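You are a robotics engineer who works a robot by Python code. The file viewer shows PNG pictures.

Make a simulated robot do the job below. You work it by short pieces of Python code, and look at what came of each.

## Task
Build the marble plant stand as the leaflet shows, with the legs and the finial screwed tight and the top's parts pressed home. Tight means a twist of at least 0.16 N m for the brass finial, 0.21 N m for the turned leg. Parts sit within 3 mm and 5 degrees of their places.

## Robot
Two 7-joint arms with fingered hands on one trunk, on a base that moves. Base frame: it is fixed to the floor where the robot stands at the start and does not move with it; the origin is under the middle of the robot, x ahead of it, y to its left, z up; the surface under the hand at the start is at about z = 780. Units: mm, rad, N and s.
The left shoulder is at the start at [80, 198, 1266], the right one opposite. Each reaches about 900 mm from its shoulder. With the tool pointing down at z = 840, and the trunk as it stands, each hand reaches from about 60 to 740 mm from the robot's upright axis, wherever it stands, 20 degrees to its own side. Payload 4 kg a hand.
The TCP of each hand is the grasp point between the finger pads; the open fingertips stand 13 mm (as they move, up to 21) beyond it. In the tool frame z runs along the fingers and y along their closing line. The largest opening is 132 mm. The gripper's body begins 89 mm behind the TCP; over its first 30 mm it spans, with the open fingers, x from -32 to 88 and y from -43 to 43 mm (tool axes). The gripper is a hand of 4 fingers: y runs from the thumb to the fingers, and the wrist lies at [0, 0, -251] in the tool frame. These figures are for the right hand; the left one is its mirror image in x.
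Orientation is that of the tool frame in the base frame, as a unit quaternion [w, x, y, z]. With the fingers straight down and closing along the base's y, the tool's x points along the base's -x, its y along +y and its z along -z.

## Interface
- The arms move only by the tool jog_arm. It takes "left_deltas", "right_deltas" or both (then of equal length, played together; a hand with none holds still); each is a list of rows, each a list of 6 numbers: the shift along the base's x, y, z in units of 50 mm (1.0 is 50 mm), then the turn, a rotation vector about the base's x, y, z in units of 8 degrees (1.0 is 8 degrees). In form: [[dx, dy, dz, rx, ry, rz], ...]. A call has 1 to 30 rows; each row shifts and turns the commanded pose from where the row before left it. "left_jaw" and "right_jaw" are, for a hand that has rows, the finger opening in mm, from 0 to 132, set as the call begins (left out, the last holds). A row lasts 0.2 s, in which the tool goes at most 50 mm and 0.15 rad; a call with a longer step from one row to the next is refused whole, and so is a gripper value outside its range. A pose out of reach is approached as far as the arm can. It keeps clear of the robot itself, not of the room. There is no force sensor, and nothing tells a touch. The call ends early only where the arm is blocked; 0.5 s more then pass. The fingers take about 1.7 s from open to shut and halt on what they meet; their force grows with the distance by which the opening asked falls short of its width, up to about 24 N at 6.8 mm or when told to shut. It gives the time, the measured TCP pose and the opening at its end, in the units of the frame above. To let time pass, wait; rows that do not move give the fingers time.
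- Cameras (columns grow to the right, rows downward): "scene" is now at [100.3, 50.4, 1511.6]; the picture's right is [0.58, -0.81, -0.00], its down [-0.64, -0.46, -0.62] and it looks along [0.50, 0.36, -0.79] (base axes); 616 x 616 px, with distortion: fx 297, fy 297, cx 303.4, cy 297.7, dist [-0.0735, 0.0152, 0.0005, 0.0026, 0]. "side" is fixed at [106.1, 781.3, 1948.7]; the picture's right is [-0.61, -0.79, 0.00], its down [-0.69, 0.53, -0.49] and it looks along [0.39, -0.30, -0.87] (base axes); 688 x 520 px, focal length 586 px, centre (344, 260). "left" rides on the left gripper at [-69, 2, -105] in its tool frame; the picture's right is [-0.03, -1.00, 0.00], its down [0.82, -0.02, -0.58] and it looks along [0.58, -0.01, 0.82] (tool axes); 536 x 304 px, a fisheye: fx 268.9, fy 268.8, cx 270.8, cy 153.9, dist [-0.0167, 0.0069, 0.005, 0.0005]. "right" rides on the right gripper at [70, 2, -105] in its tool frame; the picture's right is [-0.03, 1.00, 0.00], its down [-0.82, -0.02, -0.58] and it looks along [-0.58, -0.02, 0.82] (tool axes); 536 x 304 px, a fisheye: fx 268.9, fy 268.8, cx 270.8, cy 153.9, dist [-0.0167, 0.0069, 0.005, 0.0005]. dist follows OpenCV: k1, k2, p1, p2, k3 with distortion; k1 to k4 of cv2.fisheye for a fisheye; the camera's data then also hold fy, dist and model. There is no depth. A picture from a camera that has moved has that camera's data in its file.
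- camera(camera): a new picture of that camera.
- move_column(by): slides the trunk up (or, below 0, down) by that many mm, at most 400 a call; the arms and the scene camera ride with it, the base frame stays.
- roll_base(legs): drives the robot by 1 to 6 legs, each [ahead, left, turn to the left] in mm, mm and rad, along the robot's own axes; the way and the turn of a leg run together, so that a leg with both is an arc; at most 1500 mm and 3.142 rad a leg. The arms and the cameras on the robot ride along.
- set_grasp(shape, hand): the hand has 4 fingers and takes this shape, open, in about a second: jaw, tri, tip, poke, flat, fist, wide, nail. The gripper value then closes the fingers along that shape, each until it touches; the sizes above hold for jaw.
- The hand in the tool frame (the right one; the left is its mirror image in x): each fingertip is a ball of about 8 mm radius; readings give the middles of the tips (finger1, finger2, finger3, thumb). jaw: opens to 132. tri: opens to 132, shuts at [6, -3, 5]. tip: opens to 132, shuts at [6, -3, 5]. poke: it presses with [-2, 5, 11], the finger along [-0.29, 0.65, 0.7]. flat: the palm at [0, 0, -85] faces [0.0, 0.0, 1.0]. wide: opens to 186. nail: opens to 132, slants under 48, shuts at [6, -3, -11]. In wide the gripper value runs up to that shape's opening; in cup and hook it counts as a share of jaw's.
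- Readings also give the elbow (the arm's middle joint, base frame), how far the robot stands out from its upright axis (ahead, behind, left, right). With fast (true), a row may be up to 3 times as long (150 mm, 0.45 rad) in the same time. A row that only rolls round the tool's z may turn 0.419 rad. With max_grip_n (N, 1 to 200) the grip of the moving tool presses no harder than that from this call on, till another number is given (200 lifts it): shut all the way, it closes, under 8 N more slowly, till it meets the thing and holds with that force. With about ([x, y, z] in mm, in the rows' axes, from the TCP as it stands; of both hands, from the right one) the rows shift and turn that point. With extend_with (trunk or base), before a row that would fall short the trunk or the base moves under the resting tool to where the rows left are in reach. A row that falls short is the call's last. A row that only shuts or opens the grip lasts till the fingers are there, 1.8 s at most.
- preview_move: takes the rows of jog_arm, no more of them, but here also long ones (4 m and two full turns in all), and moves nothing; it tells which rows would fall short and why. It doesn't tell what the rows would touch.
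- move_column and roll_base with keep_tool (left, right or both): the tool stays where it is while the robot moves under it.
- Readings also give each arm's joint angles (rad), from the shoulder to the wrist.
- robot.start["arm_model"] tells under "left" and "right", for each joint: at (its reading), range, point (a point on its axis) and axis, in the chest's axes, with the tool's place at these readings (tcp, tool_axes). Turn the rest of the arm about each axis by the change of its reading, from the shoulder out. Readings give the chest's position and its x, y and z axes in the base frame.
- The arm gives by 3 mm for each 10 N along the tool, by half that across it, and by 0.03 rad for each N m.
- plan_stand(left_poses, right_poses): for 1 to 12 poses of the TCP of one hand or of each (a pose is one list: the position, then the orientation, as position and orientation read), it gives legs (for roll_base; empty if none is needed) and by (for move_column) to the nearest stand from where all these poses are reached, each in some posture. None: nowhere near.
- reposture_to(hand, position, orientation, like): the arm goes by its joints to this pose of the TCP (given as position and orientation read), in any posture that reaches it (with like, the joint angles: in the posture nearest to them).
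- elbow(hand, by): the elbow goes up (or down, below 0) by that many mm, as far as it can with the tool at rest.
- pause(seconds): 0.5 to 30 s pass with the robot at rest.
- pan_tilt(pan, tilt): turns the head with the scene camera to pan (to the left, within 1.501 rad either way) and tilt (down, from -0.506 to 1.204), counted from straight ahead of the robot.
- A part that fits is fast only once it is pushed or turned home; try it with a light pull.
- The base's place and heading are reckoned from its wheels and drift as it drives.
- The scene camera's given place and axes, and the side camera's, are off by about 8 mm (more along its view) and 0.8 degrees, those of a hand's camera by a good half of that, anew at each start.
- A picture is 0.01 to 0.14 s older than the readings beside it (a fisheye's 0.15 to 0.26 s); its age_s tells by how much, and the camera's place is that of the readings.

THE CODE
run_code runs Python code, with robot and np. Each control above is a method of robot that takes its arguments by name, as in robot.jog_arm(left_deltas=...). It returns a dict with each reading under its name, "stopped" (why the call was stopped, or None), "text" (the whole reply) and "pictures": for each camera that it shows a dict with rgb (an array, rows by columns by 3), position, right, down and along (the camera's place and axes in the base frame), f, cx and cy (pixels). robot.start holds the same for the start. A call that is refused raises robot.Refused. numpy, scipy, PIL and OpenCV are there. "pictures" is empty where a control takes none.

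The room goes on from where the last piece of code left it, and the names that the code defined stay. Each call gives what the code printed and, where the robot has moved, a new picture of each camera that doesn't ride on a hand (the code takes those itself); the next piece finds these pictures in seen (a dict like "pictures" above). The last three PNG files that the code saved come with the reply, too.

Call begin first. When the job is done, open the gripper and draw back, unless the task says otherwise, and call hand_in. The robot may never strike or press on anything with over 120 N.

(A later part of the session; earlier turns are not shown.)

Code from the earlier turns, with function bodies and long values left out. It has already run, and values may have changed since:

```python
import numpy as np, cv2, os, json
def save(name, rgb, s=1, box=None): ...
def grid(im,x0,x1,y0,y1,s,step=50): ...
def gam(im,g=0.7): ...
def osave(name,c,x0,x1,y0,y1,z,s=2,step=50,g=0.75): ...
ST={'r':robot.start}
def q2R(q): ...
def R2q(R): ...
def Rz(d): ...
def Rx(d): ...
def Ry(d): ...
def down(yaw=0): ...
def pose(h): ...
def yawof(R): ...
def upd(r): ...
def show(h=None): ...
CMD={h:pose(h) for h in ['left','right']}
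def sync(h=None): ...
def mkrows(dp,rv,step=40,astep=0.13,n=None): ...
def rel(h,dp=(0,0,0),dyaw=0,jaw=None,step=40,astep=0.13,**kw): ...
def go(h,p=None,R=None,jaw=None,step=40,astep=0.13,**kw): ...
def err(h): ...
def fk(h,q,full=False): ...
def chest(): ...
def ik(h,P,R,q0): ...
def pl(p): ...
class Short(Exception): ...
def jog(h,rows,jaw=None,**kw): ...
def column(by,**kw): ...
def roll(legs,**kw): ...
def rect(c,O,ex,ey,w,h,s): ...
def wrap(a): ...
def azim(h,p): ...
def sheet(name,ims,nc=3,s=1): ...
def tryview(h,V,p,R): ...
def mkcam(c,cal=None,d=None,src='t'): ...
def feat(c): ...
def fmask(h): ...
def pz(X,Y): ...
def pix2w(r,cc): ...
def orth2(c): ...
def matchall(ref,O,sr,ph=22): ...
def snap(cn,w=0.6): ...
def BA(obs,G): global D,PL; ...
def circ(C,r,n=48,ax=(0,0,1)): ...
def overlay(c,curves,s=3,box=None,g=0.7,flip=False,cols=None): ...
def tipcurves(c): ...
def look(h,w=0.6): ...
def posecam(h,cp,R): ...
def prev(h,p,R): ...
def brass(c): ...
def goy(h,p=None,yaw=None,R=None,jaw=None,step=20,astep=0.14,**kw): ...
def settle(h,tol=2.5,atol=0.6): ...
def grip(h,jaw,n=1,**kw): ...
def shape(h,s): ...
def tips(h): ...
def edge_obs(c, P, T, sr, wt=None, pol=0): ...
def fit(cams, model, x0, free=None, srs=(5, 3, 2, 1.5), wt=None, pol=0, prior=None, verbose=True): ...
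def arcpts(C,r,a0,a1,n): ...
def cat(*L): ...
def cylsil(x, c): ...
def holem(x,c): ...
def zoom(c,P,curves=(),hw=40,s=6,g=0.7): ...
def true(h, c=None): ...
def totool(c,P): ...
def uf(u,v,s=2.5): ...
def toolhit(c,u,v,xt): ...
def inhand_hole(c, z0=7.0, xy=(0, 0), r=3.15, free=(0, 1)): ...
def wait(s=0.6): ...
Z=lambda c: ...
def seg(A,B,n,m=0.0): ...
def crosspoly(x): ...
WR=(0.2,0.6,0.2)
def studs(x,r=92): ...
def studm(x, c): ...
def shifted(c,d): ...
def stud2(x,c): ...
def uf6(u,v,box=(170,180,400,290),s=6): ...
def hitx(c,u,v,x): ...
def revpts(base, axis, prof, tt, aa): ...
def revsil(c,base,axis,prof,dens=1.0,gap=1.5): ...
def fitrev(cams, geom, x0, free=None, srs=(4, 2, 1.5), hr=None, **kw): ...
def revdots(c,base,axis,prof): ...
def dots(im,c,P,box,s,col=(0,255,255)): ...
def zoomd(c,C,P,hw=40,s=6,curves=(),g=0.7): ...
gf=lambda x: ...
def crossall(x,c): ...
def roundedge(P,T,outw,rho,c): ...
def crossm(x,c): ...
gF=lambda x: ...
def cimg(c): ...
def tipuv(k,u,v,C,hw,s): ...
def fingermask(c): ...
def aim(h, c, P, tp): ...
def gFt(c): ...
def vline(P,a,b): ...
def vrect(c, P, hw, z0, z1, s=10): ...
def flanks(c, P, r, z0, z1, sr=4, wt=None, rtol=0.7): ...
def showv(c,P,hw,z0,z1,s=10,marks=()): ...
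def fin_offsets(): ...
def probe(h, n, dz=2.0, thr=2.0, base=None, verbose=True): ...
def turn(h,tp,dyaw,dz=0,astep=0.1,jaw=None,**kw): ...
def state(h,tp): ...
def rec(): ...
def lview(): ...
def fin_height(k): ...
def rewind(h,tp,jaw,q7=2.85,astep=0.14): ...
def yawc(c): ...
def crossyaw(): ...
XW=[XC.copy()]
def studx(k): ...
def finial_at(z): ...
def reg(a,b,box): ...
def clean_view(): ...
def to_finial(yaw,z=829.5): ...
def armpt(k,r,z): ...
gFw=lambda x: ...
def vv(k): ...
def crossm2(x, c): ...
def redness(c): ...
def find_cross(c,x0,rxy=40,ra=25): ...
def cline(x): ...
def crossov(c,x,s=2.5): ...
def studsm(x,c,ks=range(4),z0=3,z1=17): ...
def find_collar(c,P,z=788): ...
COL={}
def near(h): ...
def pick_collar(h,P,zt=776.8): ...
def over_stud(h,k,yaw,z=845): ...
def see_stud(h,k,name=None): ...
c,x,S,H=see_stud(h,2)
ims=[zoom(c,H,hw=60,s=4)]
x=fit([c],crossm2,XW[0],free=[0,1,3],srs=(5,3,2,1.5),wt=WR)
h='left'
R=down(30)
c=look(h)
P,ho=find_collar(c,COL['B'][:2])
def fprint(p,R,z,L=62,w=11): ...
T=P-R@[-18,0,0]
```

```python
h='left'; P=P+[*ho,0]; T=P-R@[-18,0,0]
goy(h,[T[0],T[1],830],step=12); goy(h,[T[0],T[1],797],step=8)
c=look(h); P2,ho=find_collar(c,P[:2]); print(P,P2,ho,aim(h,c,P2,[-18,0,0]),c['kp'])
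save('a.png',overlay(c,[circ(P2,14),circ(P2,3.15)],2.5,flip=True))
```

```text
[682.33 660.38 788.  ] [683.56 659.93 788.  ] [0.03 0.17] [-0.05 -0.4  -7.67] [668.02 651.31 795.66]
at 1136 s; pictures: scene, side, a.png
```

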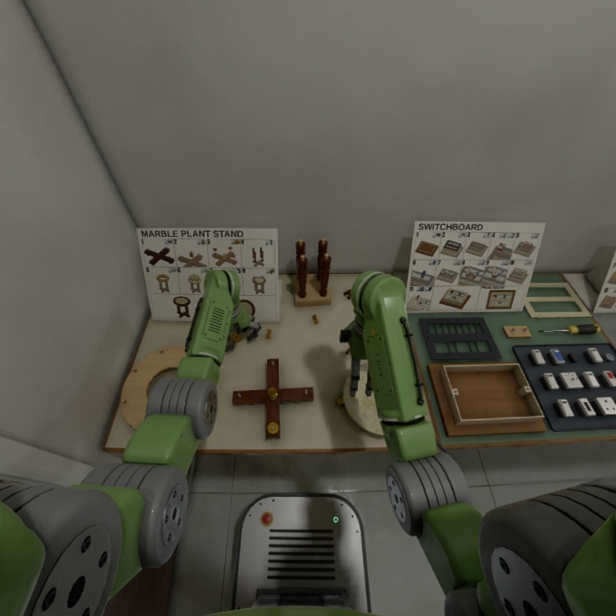

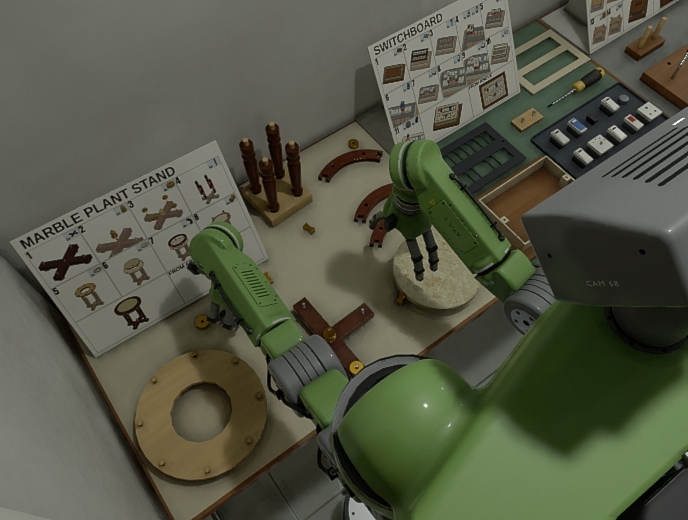

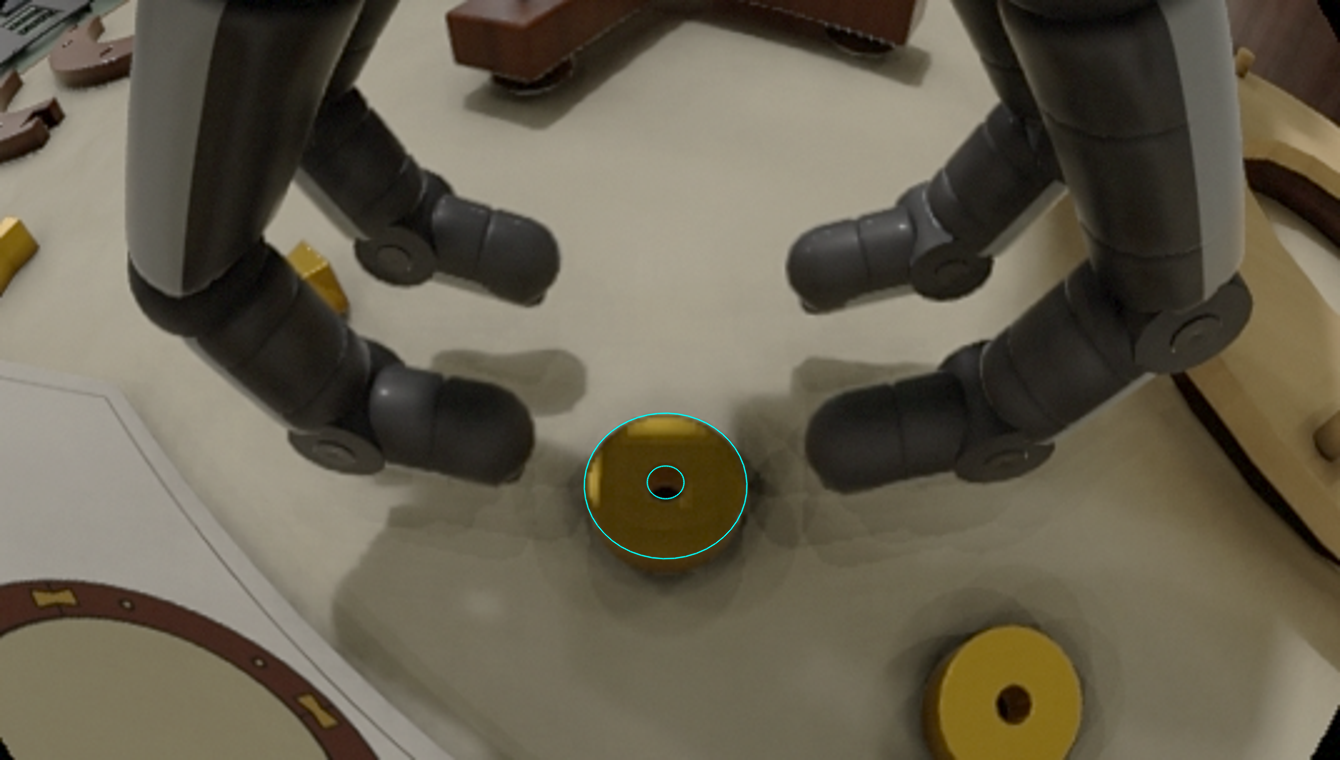

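```python
def pick2(h,c,P,zt=776.8):
    d=aim(h,c,P,[near(h),0,0]); assert np.linalg.norm(d[:2])<6
    rel(h,[d[0],d[1],zt-c['kp'][2]],step=5); c=look(h); print('down',c['kp'],'tool',totool(c,P))
    im2=overlay(c,[circ(P,14),circ(P,3.15)],1.5,flip=True)
    grip(h,0,max_grip_n=5); wait(0.5); print('w',ST['r'][h+'_width'],tips(h).round(1).tolist())
    rel(h,[0,0,24],step=8); c=look(h); x=inhand_hole(c,-10.3,xy=(near(h),0))
    print('w',ST['r'][h+'_width'],'hole in tool',x)
    im3=overlay(c,[circ(c['kp']+c['kR']@x[:3],14,ax=c['kR'][:,2]),circ(c['kp']+c['kR']@x[:3],3.15,ax=c['kR'][:,2])],1.5,flip=True)
    sheet('p.png',[im2,im3],2)
    return x
h='left'; xh=pick2(h,c,P2)
assert np.linalg.norm(xh[:2]-[-18,0])<2.5 and ST['r'][h+'_width']>7
rel(h,[0,0,75],step=10)
over_stud(h,1,92.2,850)
c,x,S,H=see_stud(h,1,'a.png'); show(h)
```

```text
down [666.29 652.08 777.14] tool [-18.9   -1.9  -10.81]
w 13.4 [[-18.3, 20.2, -10.7], [17.6, 5.3, -9.3], [18.7, -6.7, -9.1], [-18.4, -21.8, -11.1]]
fit [-18.72   0.17 -10.3    3.15] n 12 med px 0.07
w 10.4 hole in tool [-18.72   0.17 -10.3    3.15]
fit [-18.74   0.52 -10.3    3.15] n 26 med px 0.21
cross [488.31 536.47 809.89   2.15] stud [484.97 625.41 809.89] collar bottom [485.9  626.17 852.51] d [-0.93 -0.75] above tip 22.1 lag [-0.44 -0.34  0.13]
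left [486.5 607.1 850.1] yaw 92.1 z [-0.0, 0.003, -1.0] w 10.0 nail q [-0.16, -0.46, 0.88, 1.46, 2.23, 2.4, -0.69]
at 1148 s; pictures: scene, side, p.png, a.png
```

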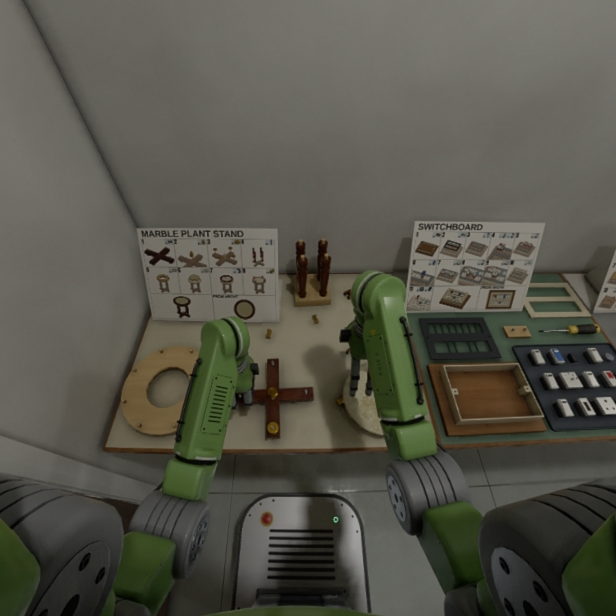

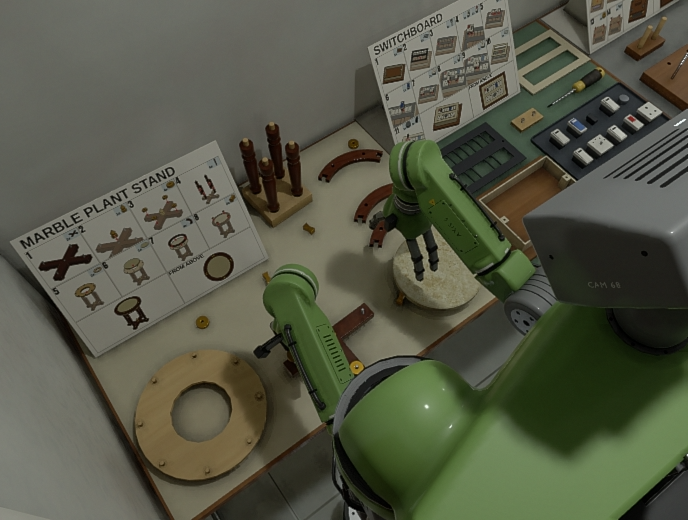

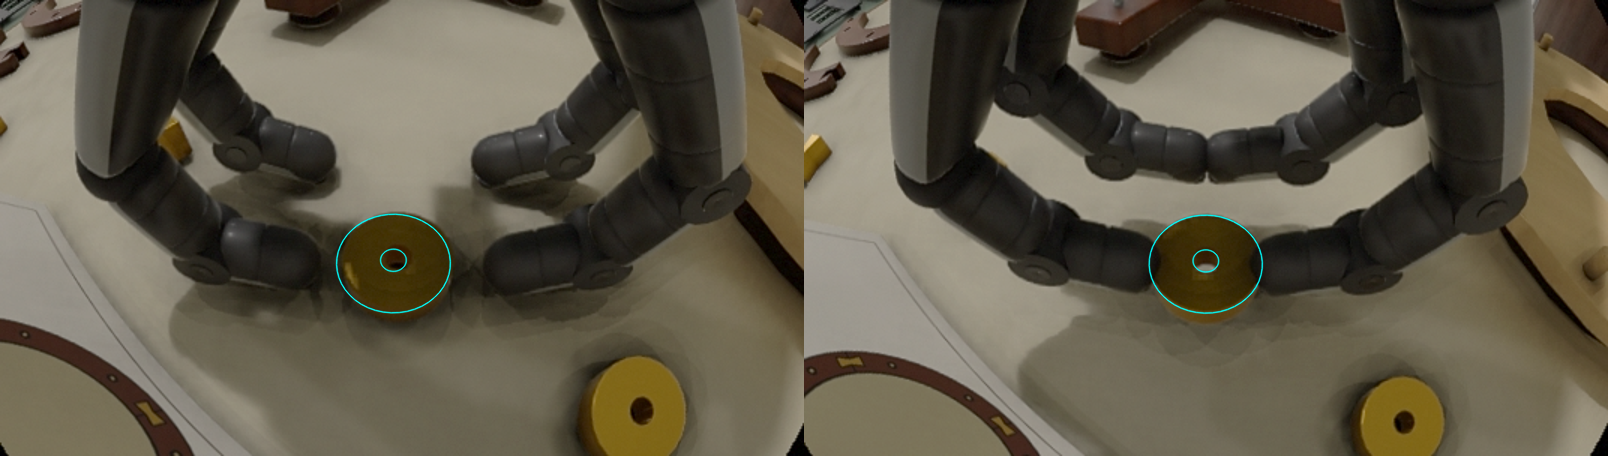

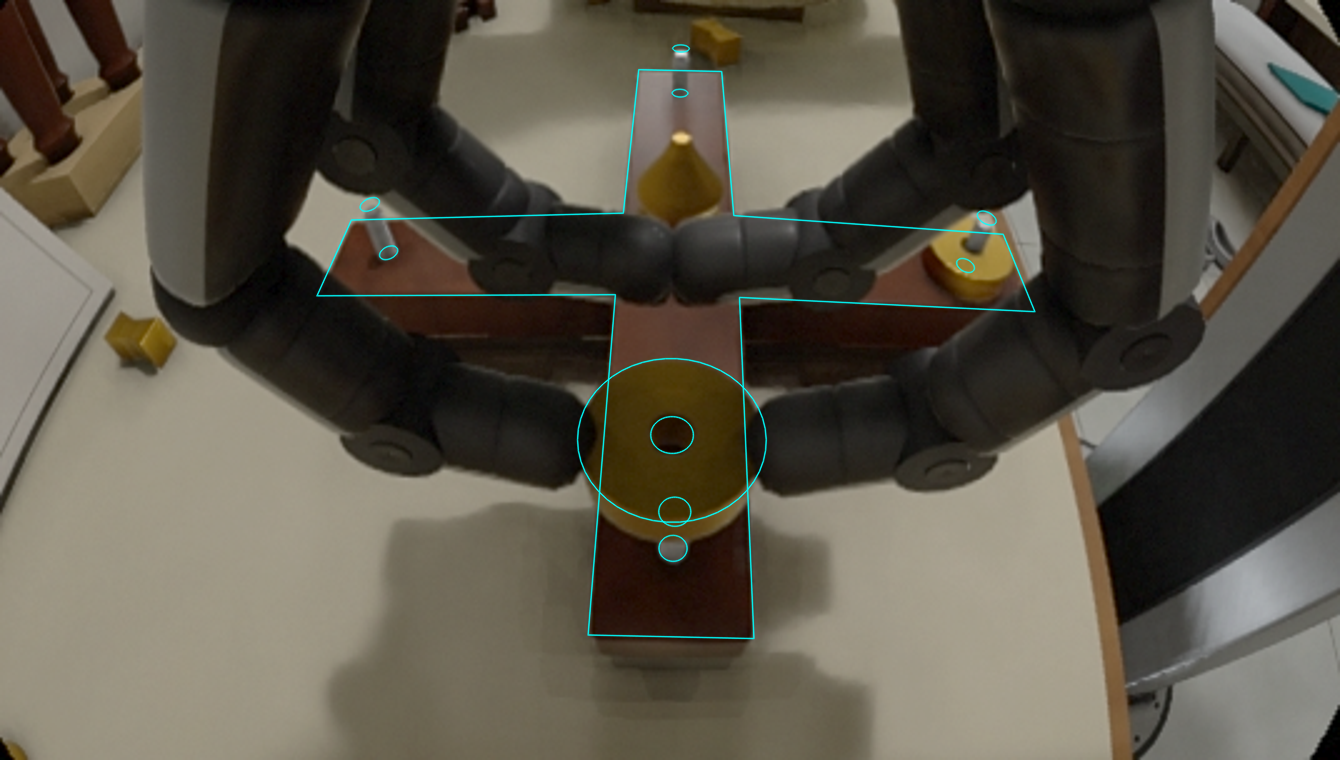

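```python
def see_stud(h,k,name=None,vb=True):
    c=look(h); x=fit([c],crossm2,XW[0],free=[0,1,2,3],srs=(5,3,2,1.5),wt=WR,verbose=False); S=studs(x,89)[k]
    def m(x,c):
        P,T=arcpts(x[:3],x[3],0,2*np.pi*23/24,24); return P@c['kR'].T+c['kp'],T@c['kR'].T
    H=c['kp']+c['kR']@(xh[:3]+[-np.sign(near(h))*0.4,0,8]); lag=c['kp']-CMD[h][0]
    if vb: print('cross',x[:4],'d',S[:2]-H[:2],'above cross %.1f'%(H[2]-S[2]),'lag',lag)
    if name: save(name,overlay(c,[cline(x)]+[circ(P+[0,0,z],3) for P in studs(x,89) for z in (0.5,18.5)]+[circ(c['kp']+c['kR']@xh[:3],3.15),circ(c['kp']+c['kR']@xh[:3],14)],2.5,flip=True))
    return c,x,S,H
def thread_collar(h,k):
    c,x,S,H=see_stud(h,k); rel(h,[*(S-H)[:2],-(H[2]-S[2])+26],step=5); ims=[]
    for i in range(5):
        c,x,S,H=see_stud(h,k); d=(S-H)[:2]; gap=H[2]-S[2]
        if np.linalg.norm(d)<0.55: break
        rel(h,[*(d*0.6),-1 if gap>21.5 else 0],step=3)
    lag0=(c['kp']-CMD[h][0])[2]; rel(h,[0,0,18.5-gap],step=2)
    for i in range(4):
        c,x,S,H=see_stud(h,k); ims.append(zoom(c,H,hw=60,s=3))
        if (c['kp']-CMD[h][0])[2]-lag0>2.5: print('LAG'); break
        rel(h,[0,0,-2.2],step=3)
    c,x,S,H=see_stud(h,k); ims.append(zoom(c,H,hw=60,s=3)); sheet('a.png',ims,3)
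    return c,x,S,H
c,x,S,H=thread_collar('left',1)
```

```text
cross [488.32 536.57 809.9    2.16] d [-1.33 -0.25] above cross 42.6 lag [-0.4  -0.34  0.13]
cross [488.36 537.14 809.66   2.18] d [-0.87  0.74] above cross 25.1 lag [ 0.5  -0.5  -1.03]
cross [490.08 535.88 809.29   2.14] d [ 0.31 -0.3 ] above cross 24.2 lag [ 1.64 -1.17 -1.28]
cross [489.77 537.11 808.67   2.16] d [-0.94  0.35] above cross 19.7 lag [ 2.58 -0.59 -0.7 ]
cross [488.99 536.37 810.08   2.03] d [-1.16  1.08] above cross 18.6 lag [ 2.23 -2.04  1.72]
LAG
cross [488.97 536.26 810.04   2.11] d [-1.3   0.97] above cross 18.6 lag [ 2.24 -2.05  1.72]
at 1155 s; pictures: scene, side, a.png
```

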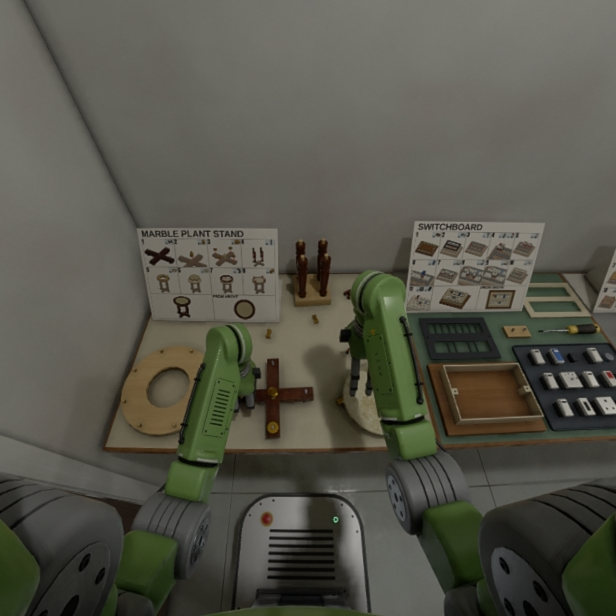

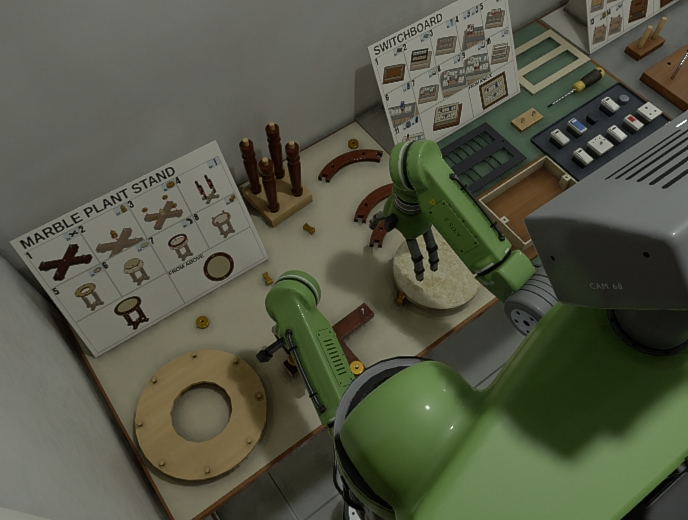

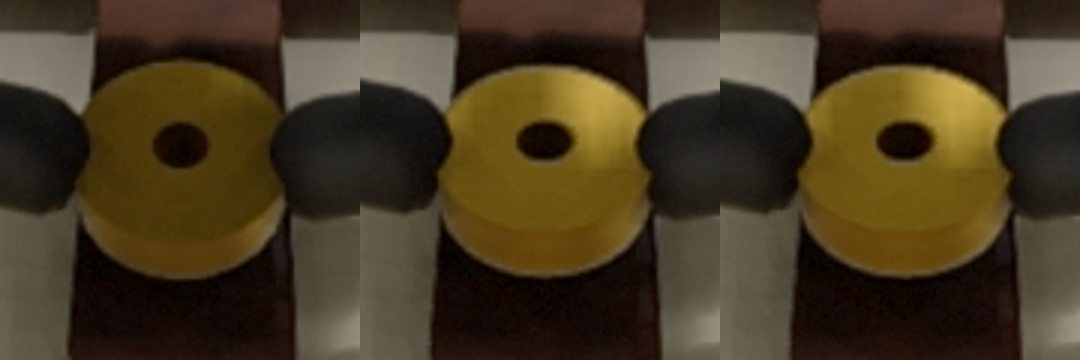

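```python
h='left'; ims=[]
rel(h,[-1.6,0.8,1.0],step=2); c,x,S,H=see_stud(h,1); ims.append(zoom(c,H,hw=60,s=3))
for i in range(3):
    d=(S-H)[:2]*0.6
    rel(h,[d[0],d[1]*0.5,-1.3],step=2); c,x,S,H=see_stud(h,1); ims.append(zoom(c,H,hw=60,s=3))
    if (c['kp']-CMD[h][0])[2]>2.5: break
sheet('a.png',ims,2,1.5)
```

```text
cross [489.59 537.75 810.15   1.72] d [1.3 0.7] above cross 16.9 lag [ 2.4  -1.07 -0.84]
cross [488.57 538.78 811.31   1.99] d [0.57 0.46] above cross 15.8 lag [ 0.9  -0.03  0.5 ]
cross [489.58 537.28 810.08   1.95] d [ 0.16 -0.9 ] above cross 15.2 lag [ 2.04 -0.3  -0.05]
cross [489.64 537.98 810.34   1.75] d [ 0.79 -0.45] above cross 14.3 lag [1.68 0.23 0.64]
at 1161 s; pictures: scene, side, a.png
```

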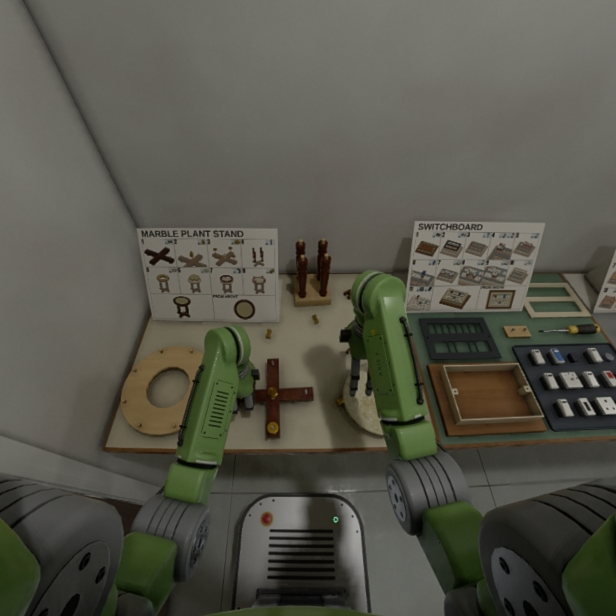

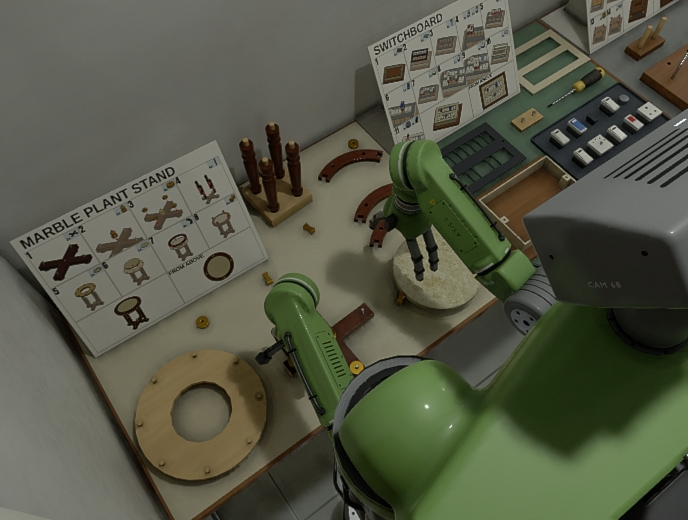

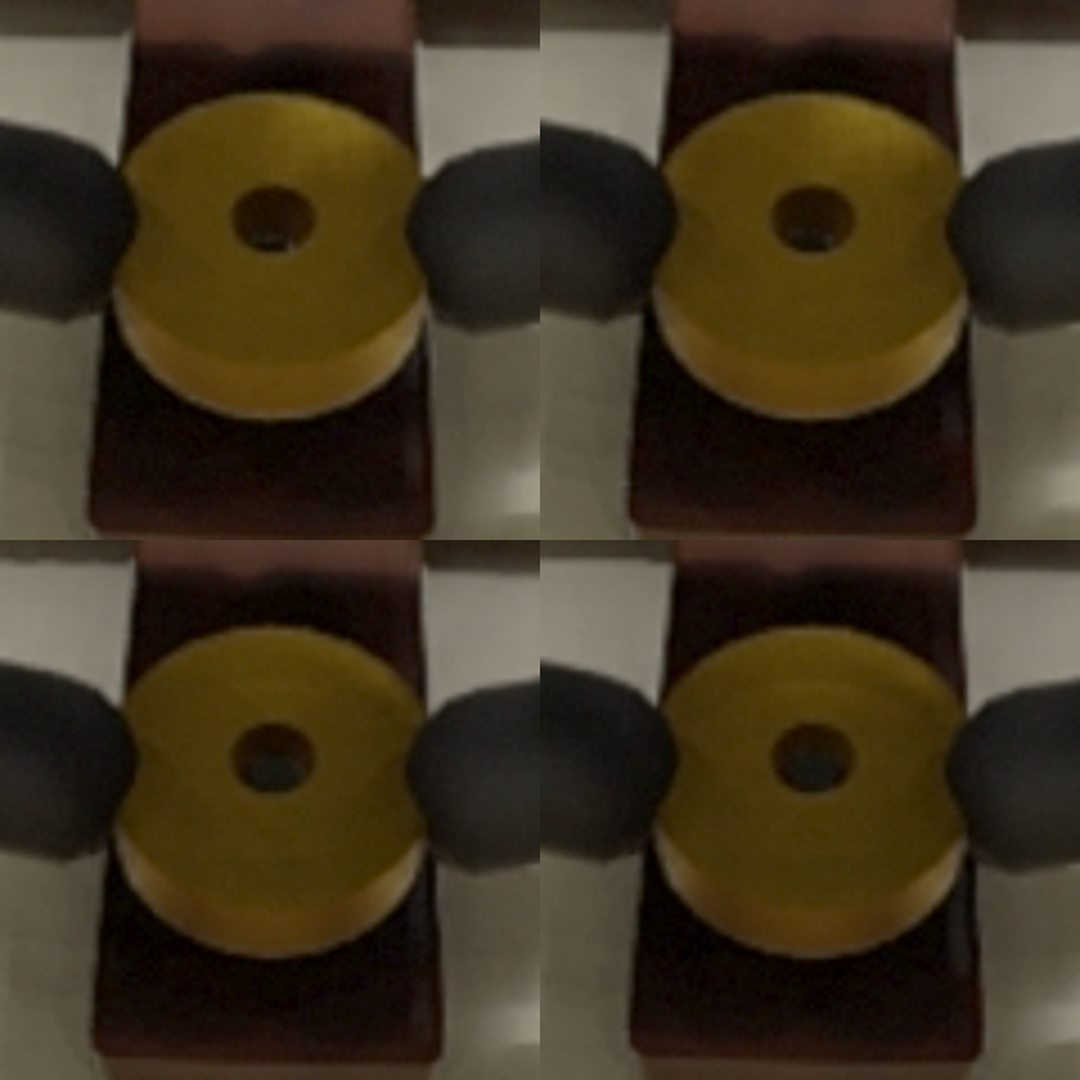

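```python
def finish_collar(h,k):
    c,x,S,H=see_stud(h,k); lag0=(c['kp']-CMD[h][0])[2]; ims=[]
    for i in range(8):
        gap=H[2]-S[2]
        if gap<2.2 or (c['kp']-CMD[h][0])[2]-lag0>2.5: break
        rel(h,[0,0,-min(4,gap-1.2)],step=3); c,x,S,H=see_stud(h,k)
    ims.append(zoom(c,H,hw=60,s=3))
    if H[2]-S[2]>6: sheet('p.png',ims,1); raise Exception('not down')
    grip(h,40); wait(0.5); c=look(h); ims.append(zoom(c,H,hw=60,s=3))
    rel(h,[0,0,30],step=6); rel(h,[0,0,45],step=12); c=look(h); ims.append(zoom(c,H,hw=60,s=3))
    x=fit([c],crossm2,XW[0],free=[0,1,3],srs=(5,3,2,1.5),wt=WR); XW[0]=x.copy()
    sheet('p.png',ims,3)
h='left'; finish_collar(h,1)
R=down(180); T=COL['C']-R@[-18,0,0]
goy(h,[600,700,900],180,step=15); goy(h,[680,T[1],880],180,step=12)
c=look(h); show(h)
P,ho=find_collar(c,COL['C'][:2]); print(P,ho)
T=P-R@[-18,0,0]
save('a.png',overlay(c,[circ(P,14),circ(P,3.15)]+fprint(T,R,785),2.5,flip=True)); prev(h,[T[0],T[1],776],R)
```

```text
cross [489.51 538.1  810.43   1.84] d [ 0.52 -0.34] above cross 14.2 lag [1.68 0.24 0.64]
cross [488.19 538.9  811.1    1.79] d [ 0.65 -0.09] above cross 8.2 lag [ 0.3   0.78 -0.73]
cross [489.13 537.93 810.61   1.67] d [1.24 0.03] above cross 4.1 lag [ 0.85 -0.3  -1.3 ]
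cross [489.63 537.39 810.16   1.85] d [ 1.02 -0.99] above cross 1.6 lag [ 1.28  0.18 -1.38]
fit [489.37 536.95 809.     2.21 108.83  16.97  20.  ] n 77 med px 0.15
left [681.4 731.8 879.2] yaw -180.0 z [-0.01, -0.002, -1.0] w 41.3 nail q [0.15, 0.47, 0.31, 1.05, 2.29, 2.33, 0.59]
[687.51 731.18 788.  ] [ 0.24 -0.06]
every row is in reach
left fingertips at the last pose, as now bent (base frame): [[688.0, 703.0, 786.0], [724.0, 703.0, 786.0], [725.0, 759.0, 786.0], [688.0, 759.0, 786.0]]
at 1176 s; pictures: scene, side, p.png, a.png
```

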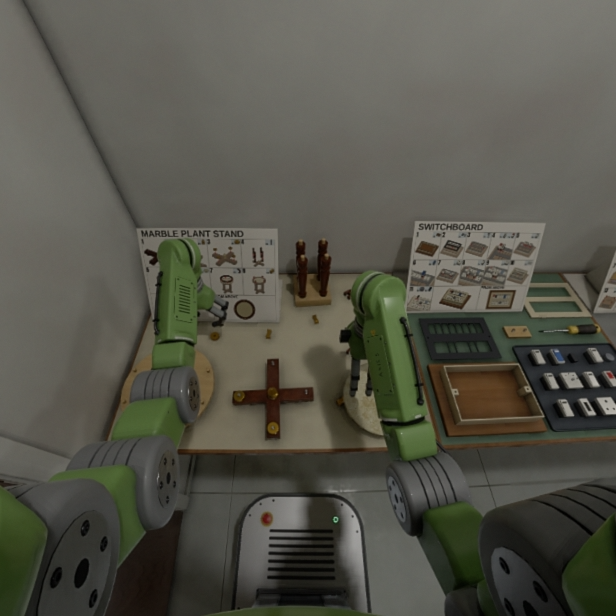

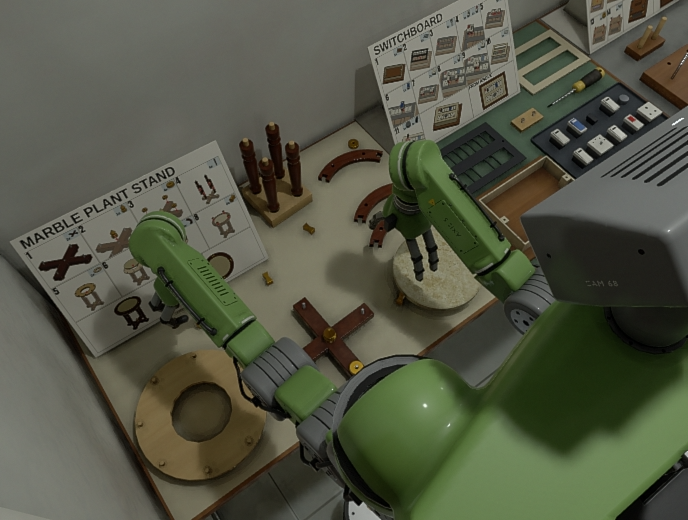

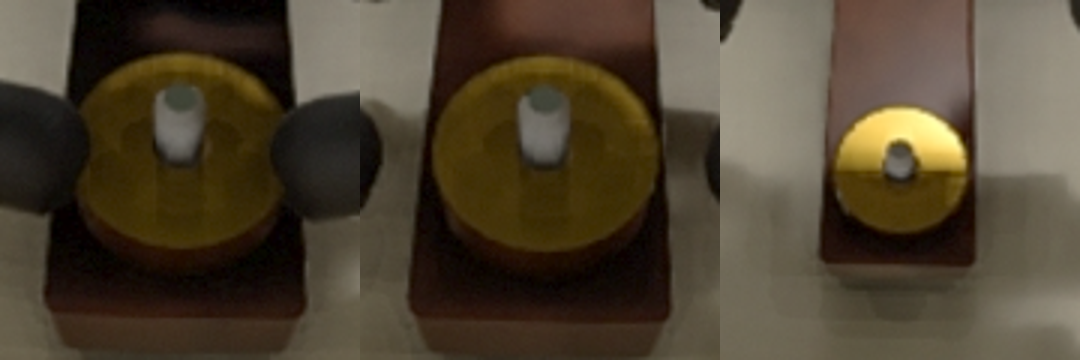

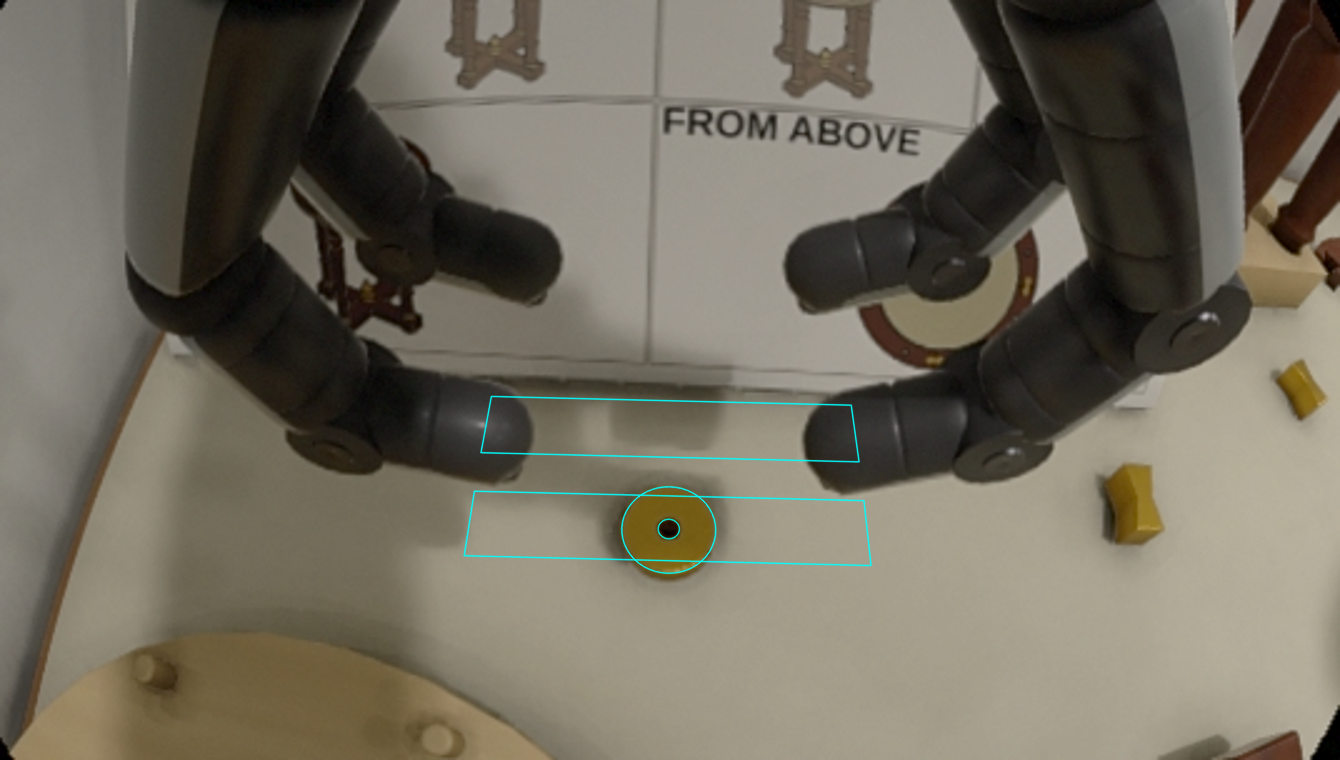

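```python
h='left'
goy(h,[T[0]-4,T[1],830],step=8); goy(h,[T[0]-1,T[1],797],step=6)
c=look(h); P2,ho=find_collar(c,P[:2]); print(P,P2,ho,aim(h,c,P2,[-18,0,0]),c['kp'])
save('b.png',overlay(c,[circ(P2,14),circ(P2,3.15)]+fprint(P2-R@[-18,0,0],R,785),2,flip=True))
assert np.linalg.norm(ho)<0.8
xh=pick2(h,c,P2)
assert np.linalg.norm(xh[:2]-[-18,0])<2.5 and ST['r'][h+'_width']>7
rel(h,[-20,0,75],step=10)
```

```text
[687.51 731.18 788.  ] [687.77 731.75 788.  ] [ 0.52 -0.55] [ 0.57  0.   -8.61] [705.21 731.69 796.44]
down [706.69 731.17 776.71] tool [-19.02  -0.53 -11.12]
w 16.6 [[-17.8, 18.5, -11.3], [18.4, 8.5, -11.0], [17.3, -10.3, -11.5], [-18.1, -21.0, -10.4]]
fit [-20.18   0.1  -10.3    3.15] n 17 med px 0.18
w 9.1 hole in tool [-20.18   0.1  -10.3    3.15]
at 1187 s; pictures: scene, side, b.png, p.png
```

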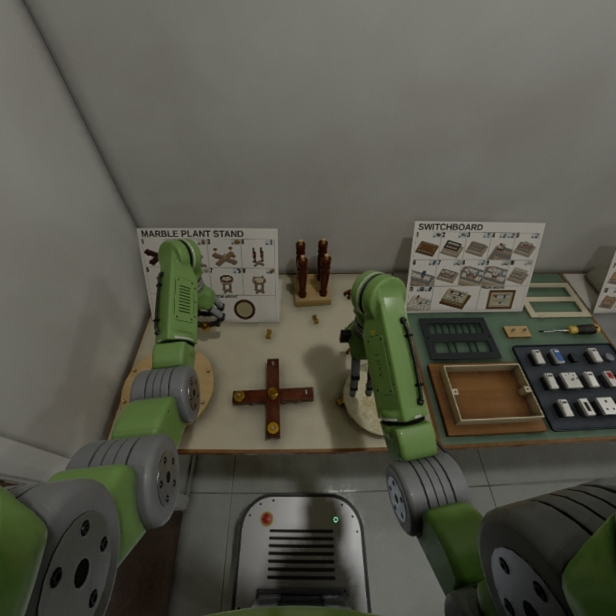

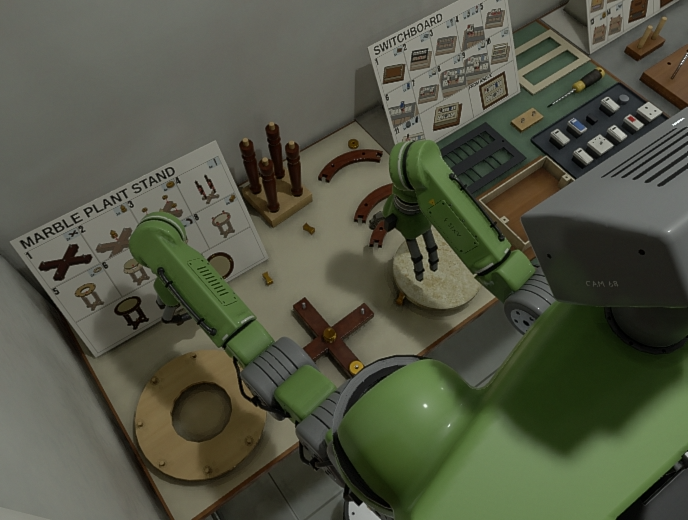

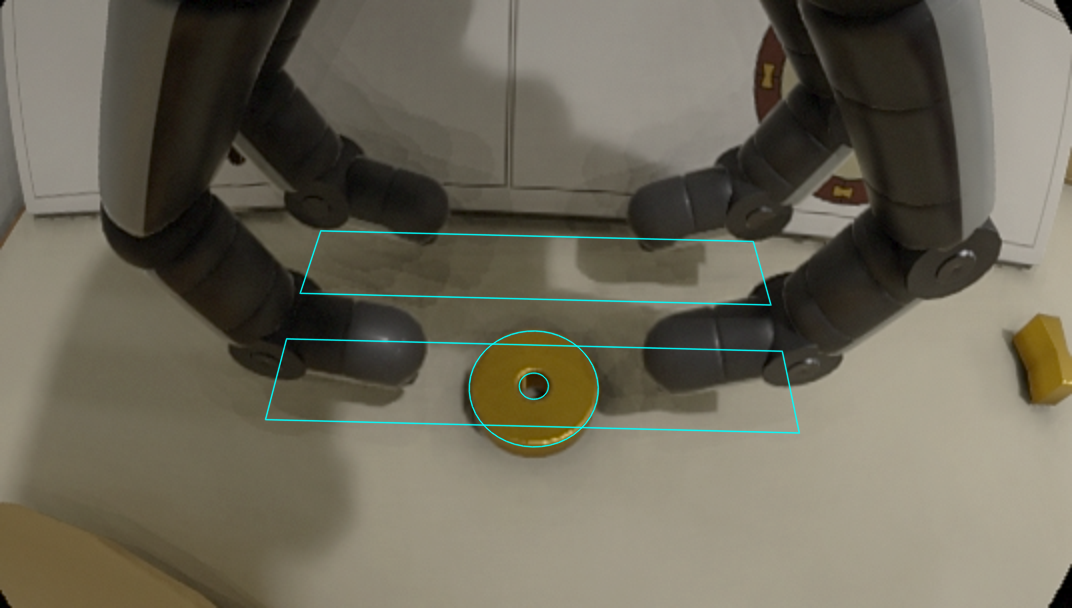

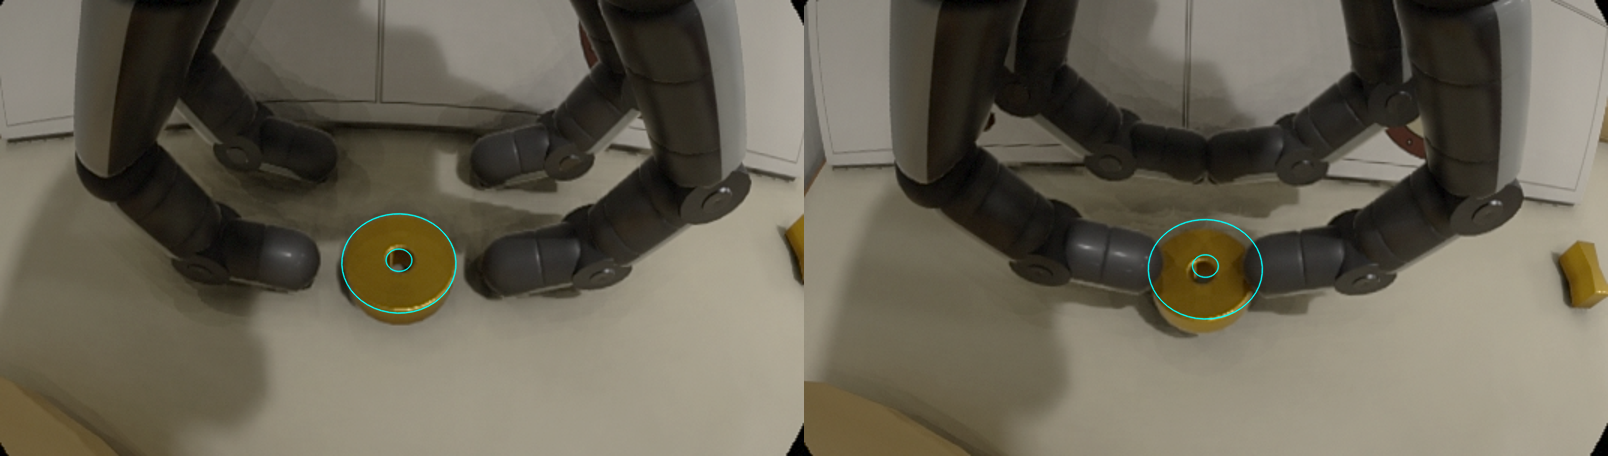

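```python
h='left'; c=look(h); print(ST['r'][h+'_width'],tips(h).round(1).tolist())
def colm(x,c):
    # collar in the tool frame: top centre x[:3], tilts x[3:5]
    Rm=Rx(x[3])@Ry(x[4]); C=np.array(x[:3]); cp=totool(c,c['position']); a=np.arctan2(cp[1]-x[1],cp[0]-x[0])
    P,T=cat(arcpts([0,0,0.3],13.9,a+np.pi-0.9,a+np.pi+0.9,14),arcpts([0,0,7.6],13.9,a-1.1,a+1.1,16),arcpts([0,0,0.2],3.15,0,2*np.pi*15/16,16))
    P=P@Rm.T+C; T=T@Rm.T
    return P@c['kR'].T+c['kp'],T@c['kR'].T
c['_m']=np.zeros(c['rgb'].shape[:2],np.uint8)
y=fit([c],colm,[xh[0],xh[1],-10.3,0,0],free=[0,1,2,4],srs=(4,2,1.5),prior=[3,3,1.5,10])
Hc=c['kp']+c['kR']@y[:3]
sheet('a.png',[zoom(c,Hc,hw=60,s=6),zoomd(c,Hc,colm(y,c)[0],hw=60,s=6)],2)
```

```text
9.1 [[-17.9, 16.6, -11.8], [17.9, 7.0, -11.2], [18.9, -6.7, -10.7], [-19.0, -18.1, -11.0]]
fit [-22.58  -0.5  -11.61   0.    14.93] n 45 med px 0.26
at 1188 s; pictures: scene, side, a.png
```

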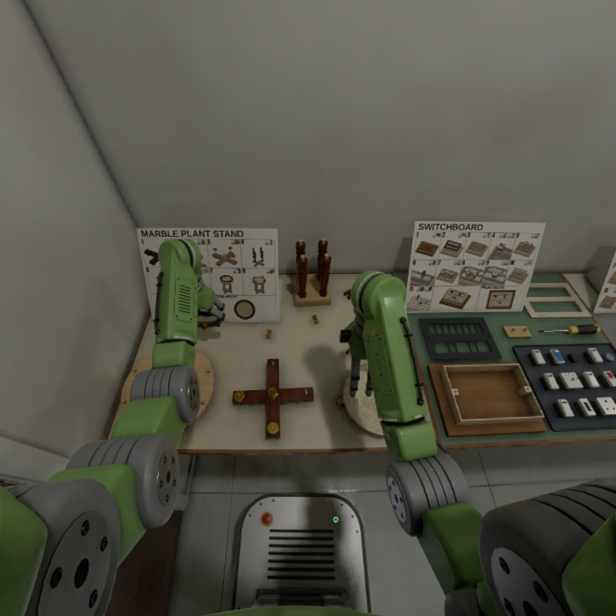

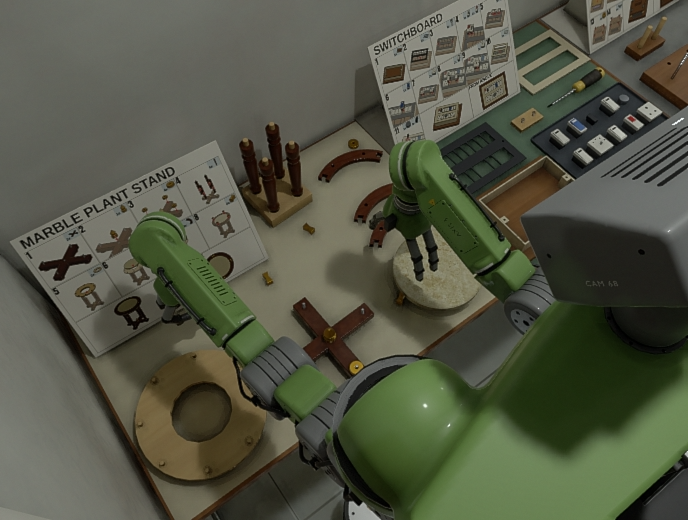

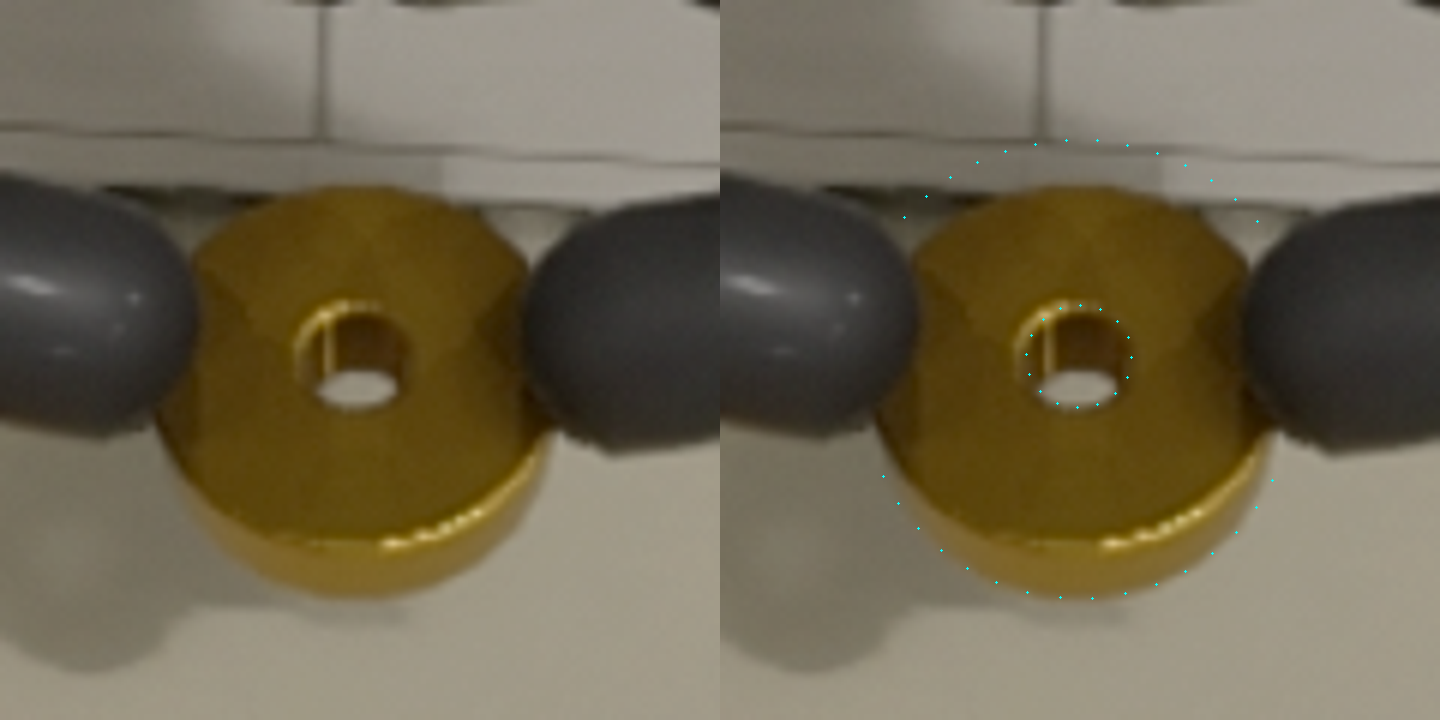

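```python
h='left'
goy(h,[680,715,815],180,step=8); goy(h,[617,634,805],180,step=8)
c=look(h); i1=zoom(c,c['kp']+c['kR']@[-20,0,-10],hw=50,s=6)
rel(h,[0,0,779-c['kp'][2]],step=4); c=look(h); print(c['kp'],ST['r'][h+'_width']); i2=zoom(c,c['kp']+c['kR']@[-20,0,-10],hw=50,s=6)
grip(h,40); wait(0.5); c=look(h); i3=zoom(c,c['kp']+c['kR']@[-20,0,-10],hw=50,s=6)
rel(h,[0,0,18],step=6); c=look(h); P2,ho=find_collar(c,(597,634)); print(P2,ho); i4=zoom(c,P2,hw=50,s=6)
sheet('a.png',[i1,i2,i3,i4],2)
```

```text
[618.37 633.93 783.72] 9.9
[600.   634.93 788.  ] [0.11 0.13]
at 1200 s; pictures: scene, side, a.png
```

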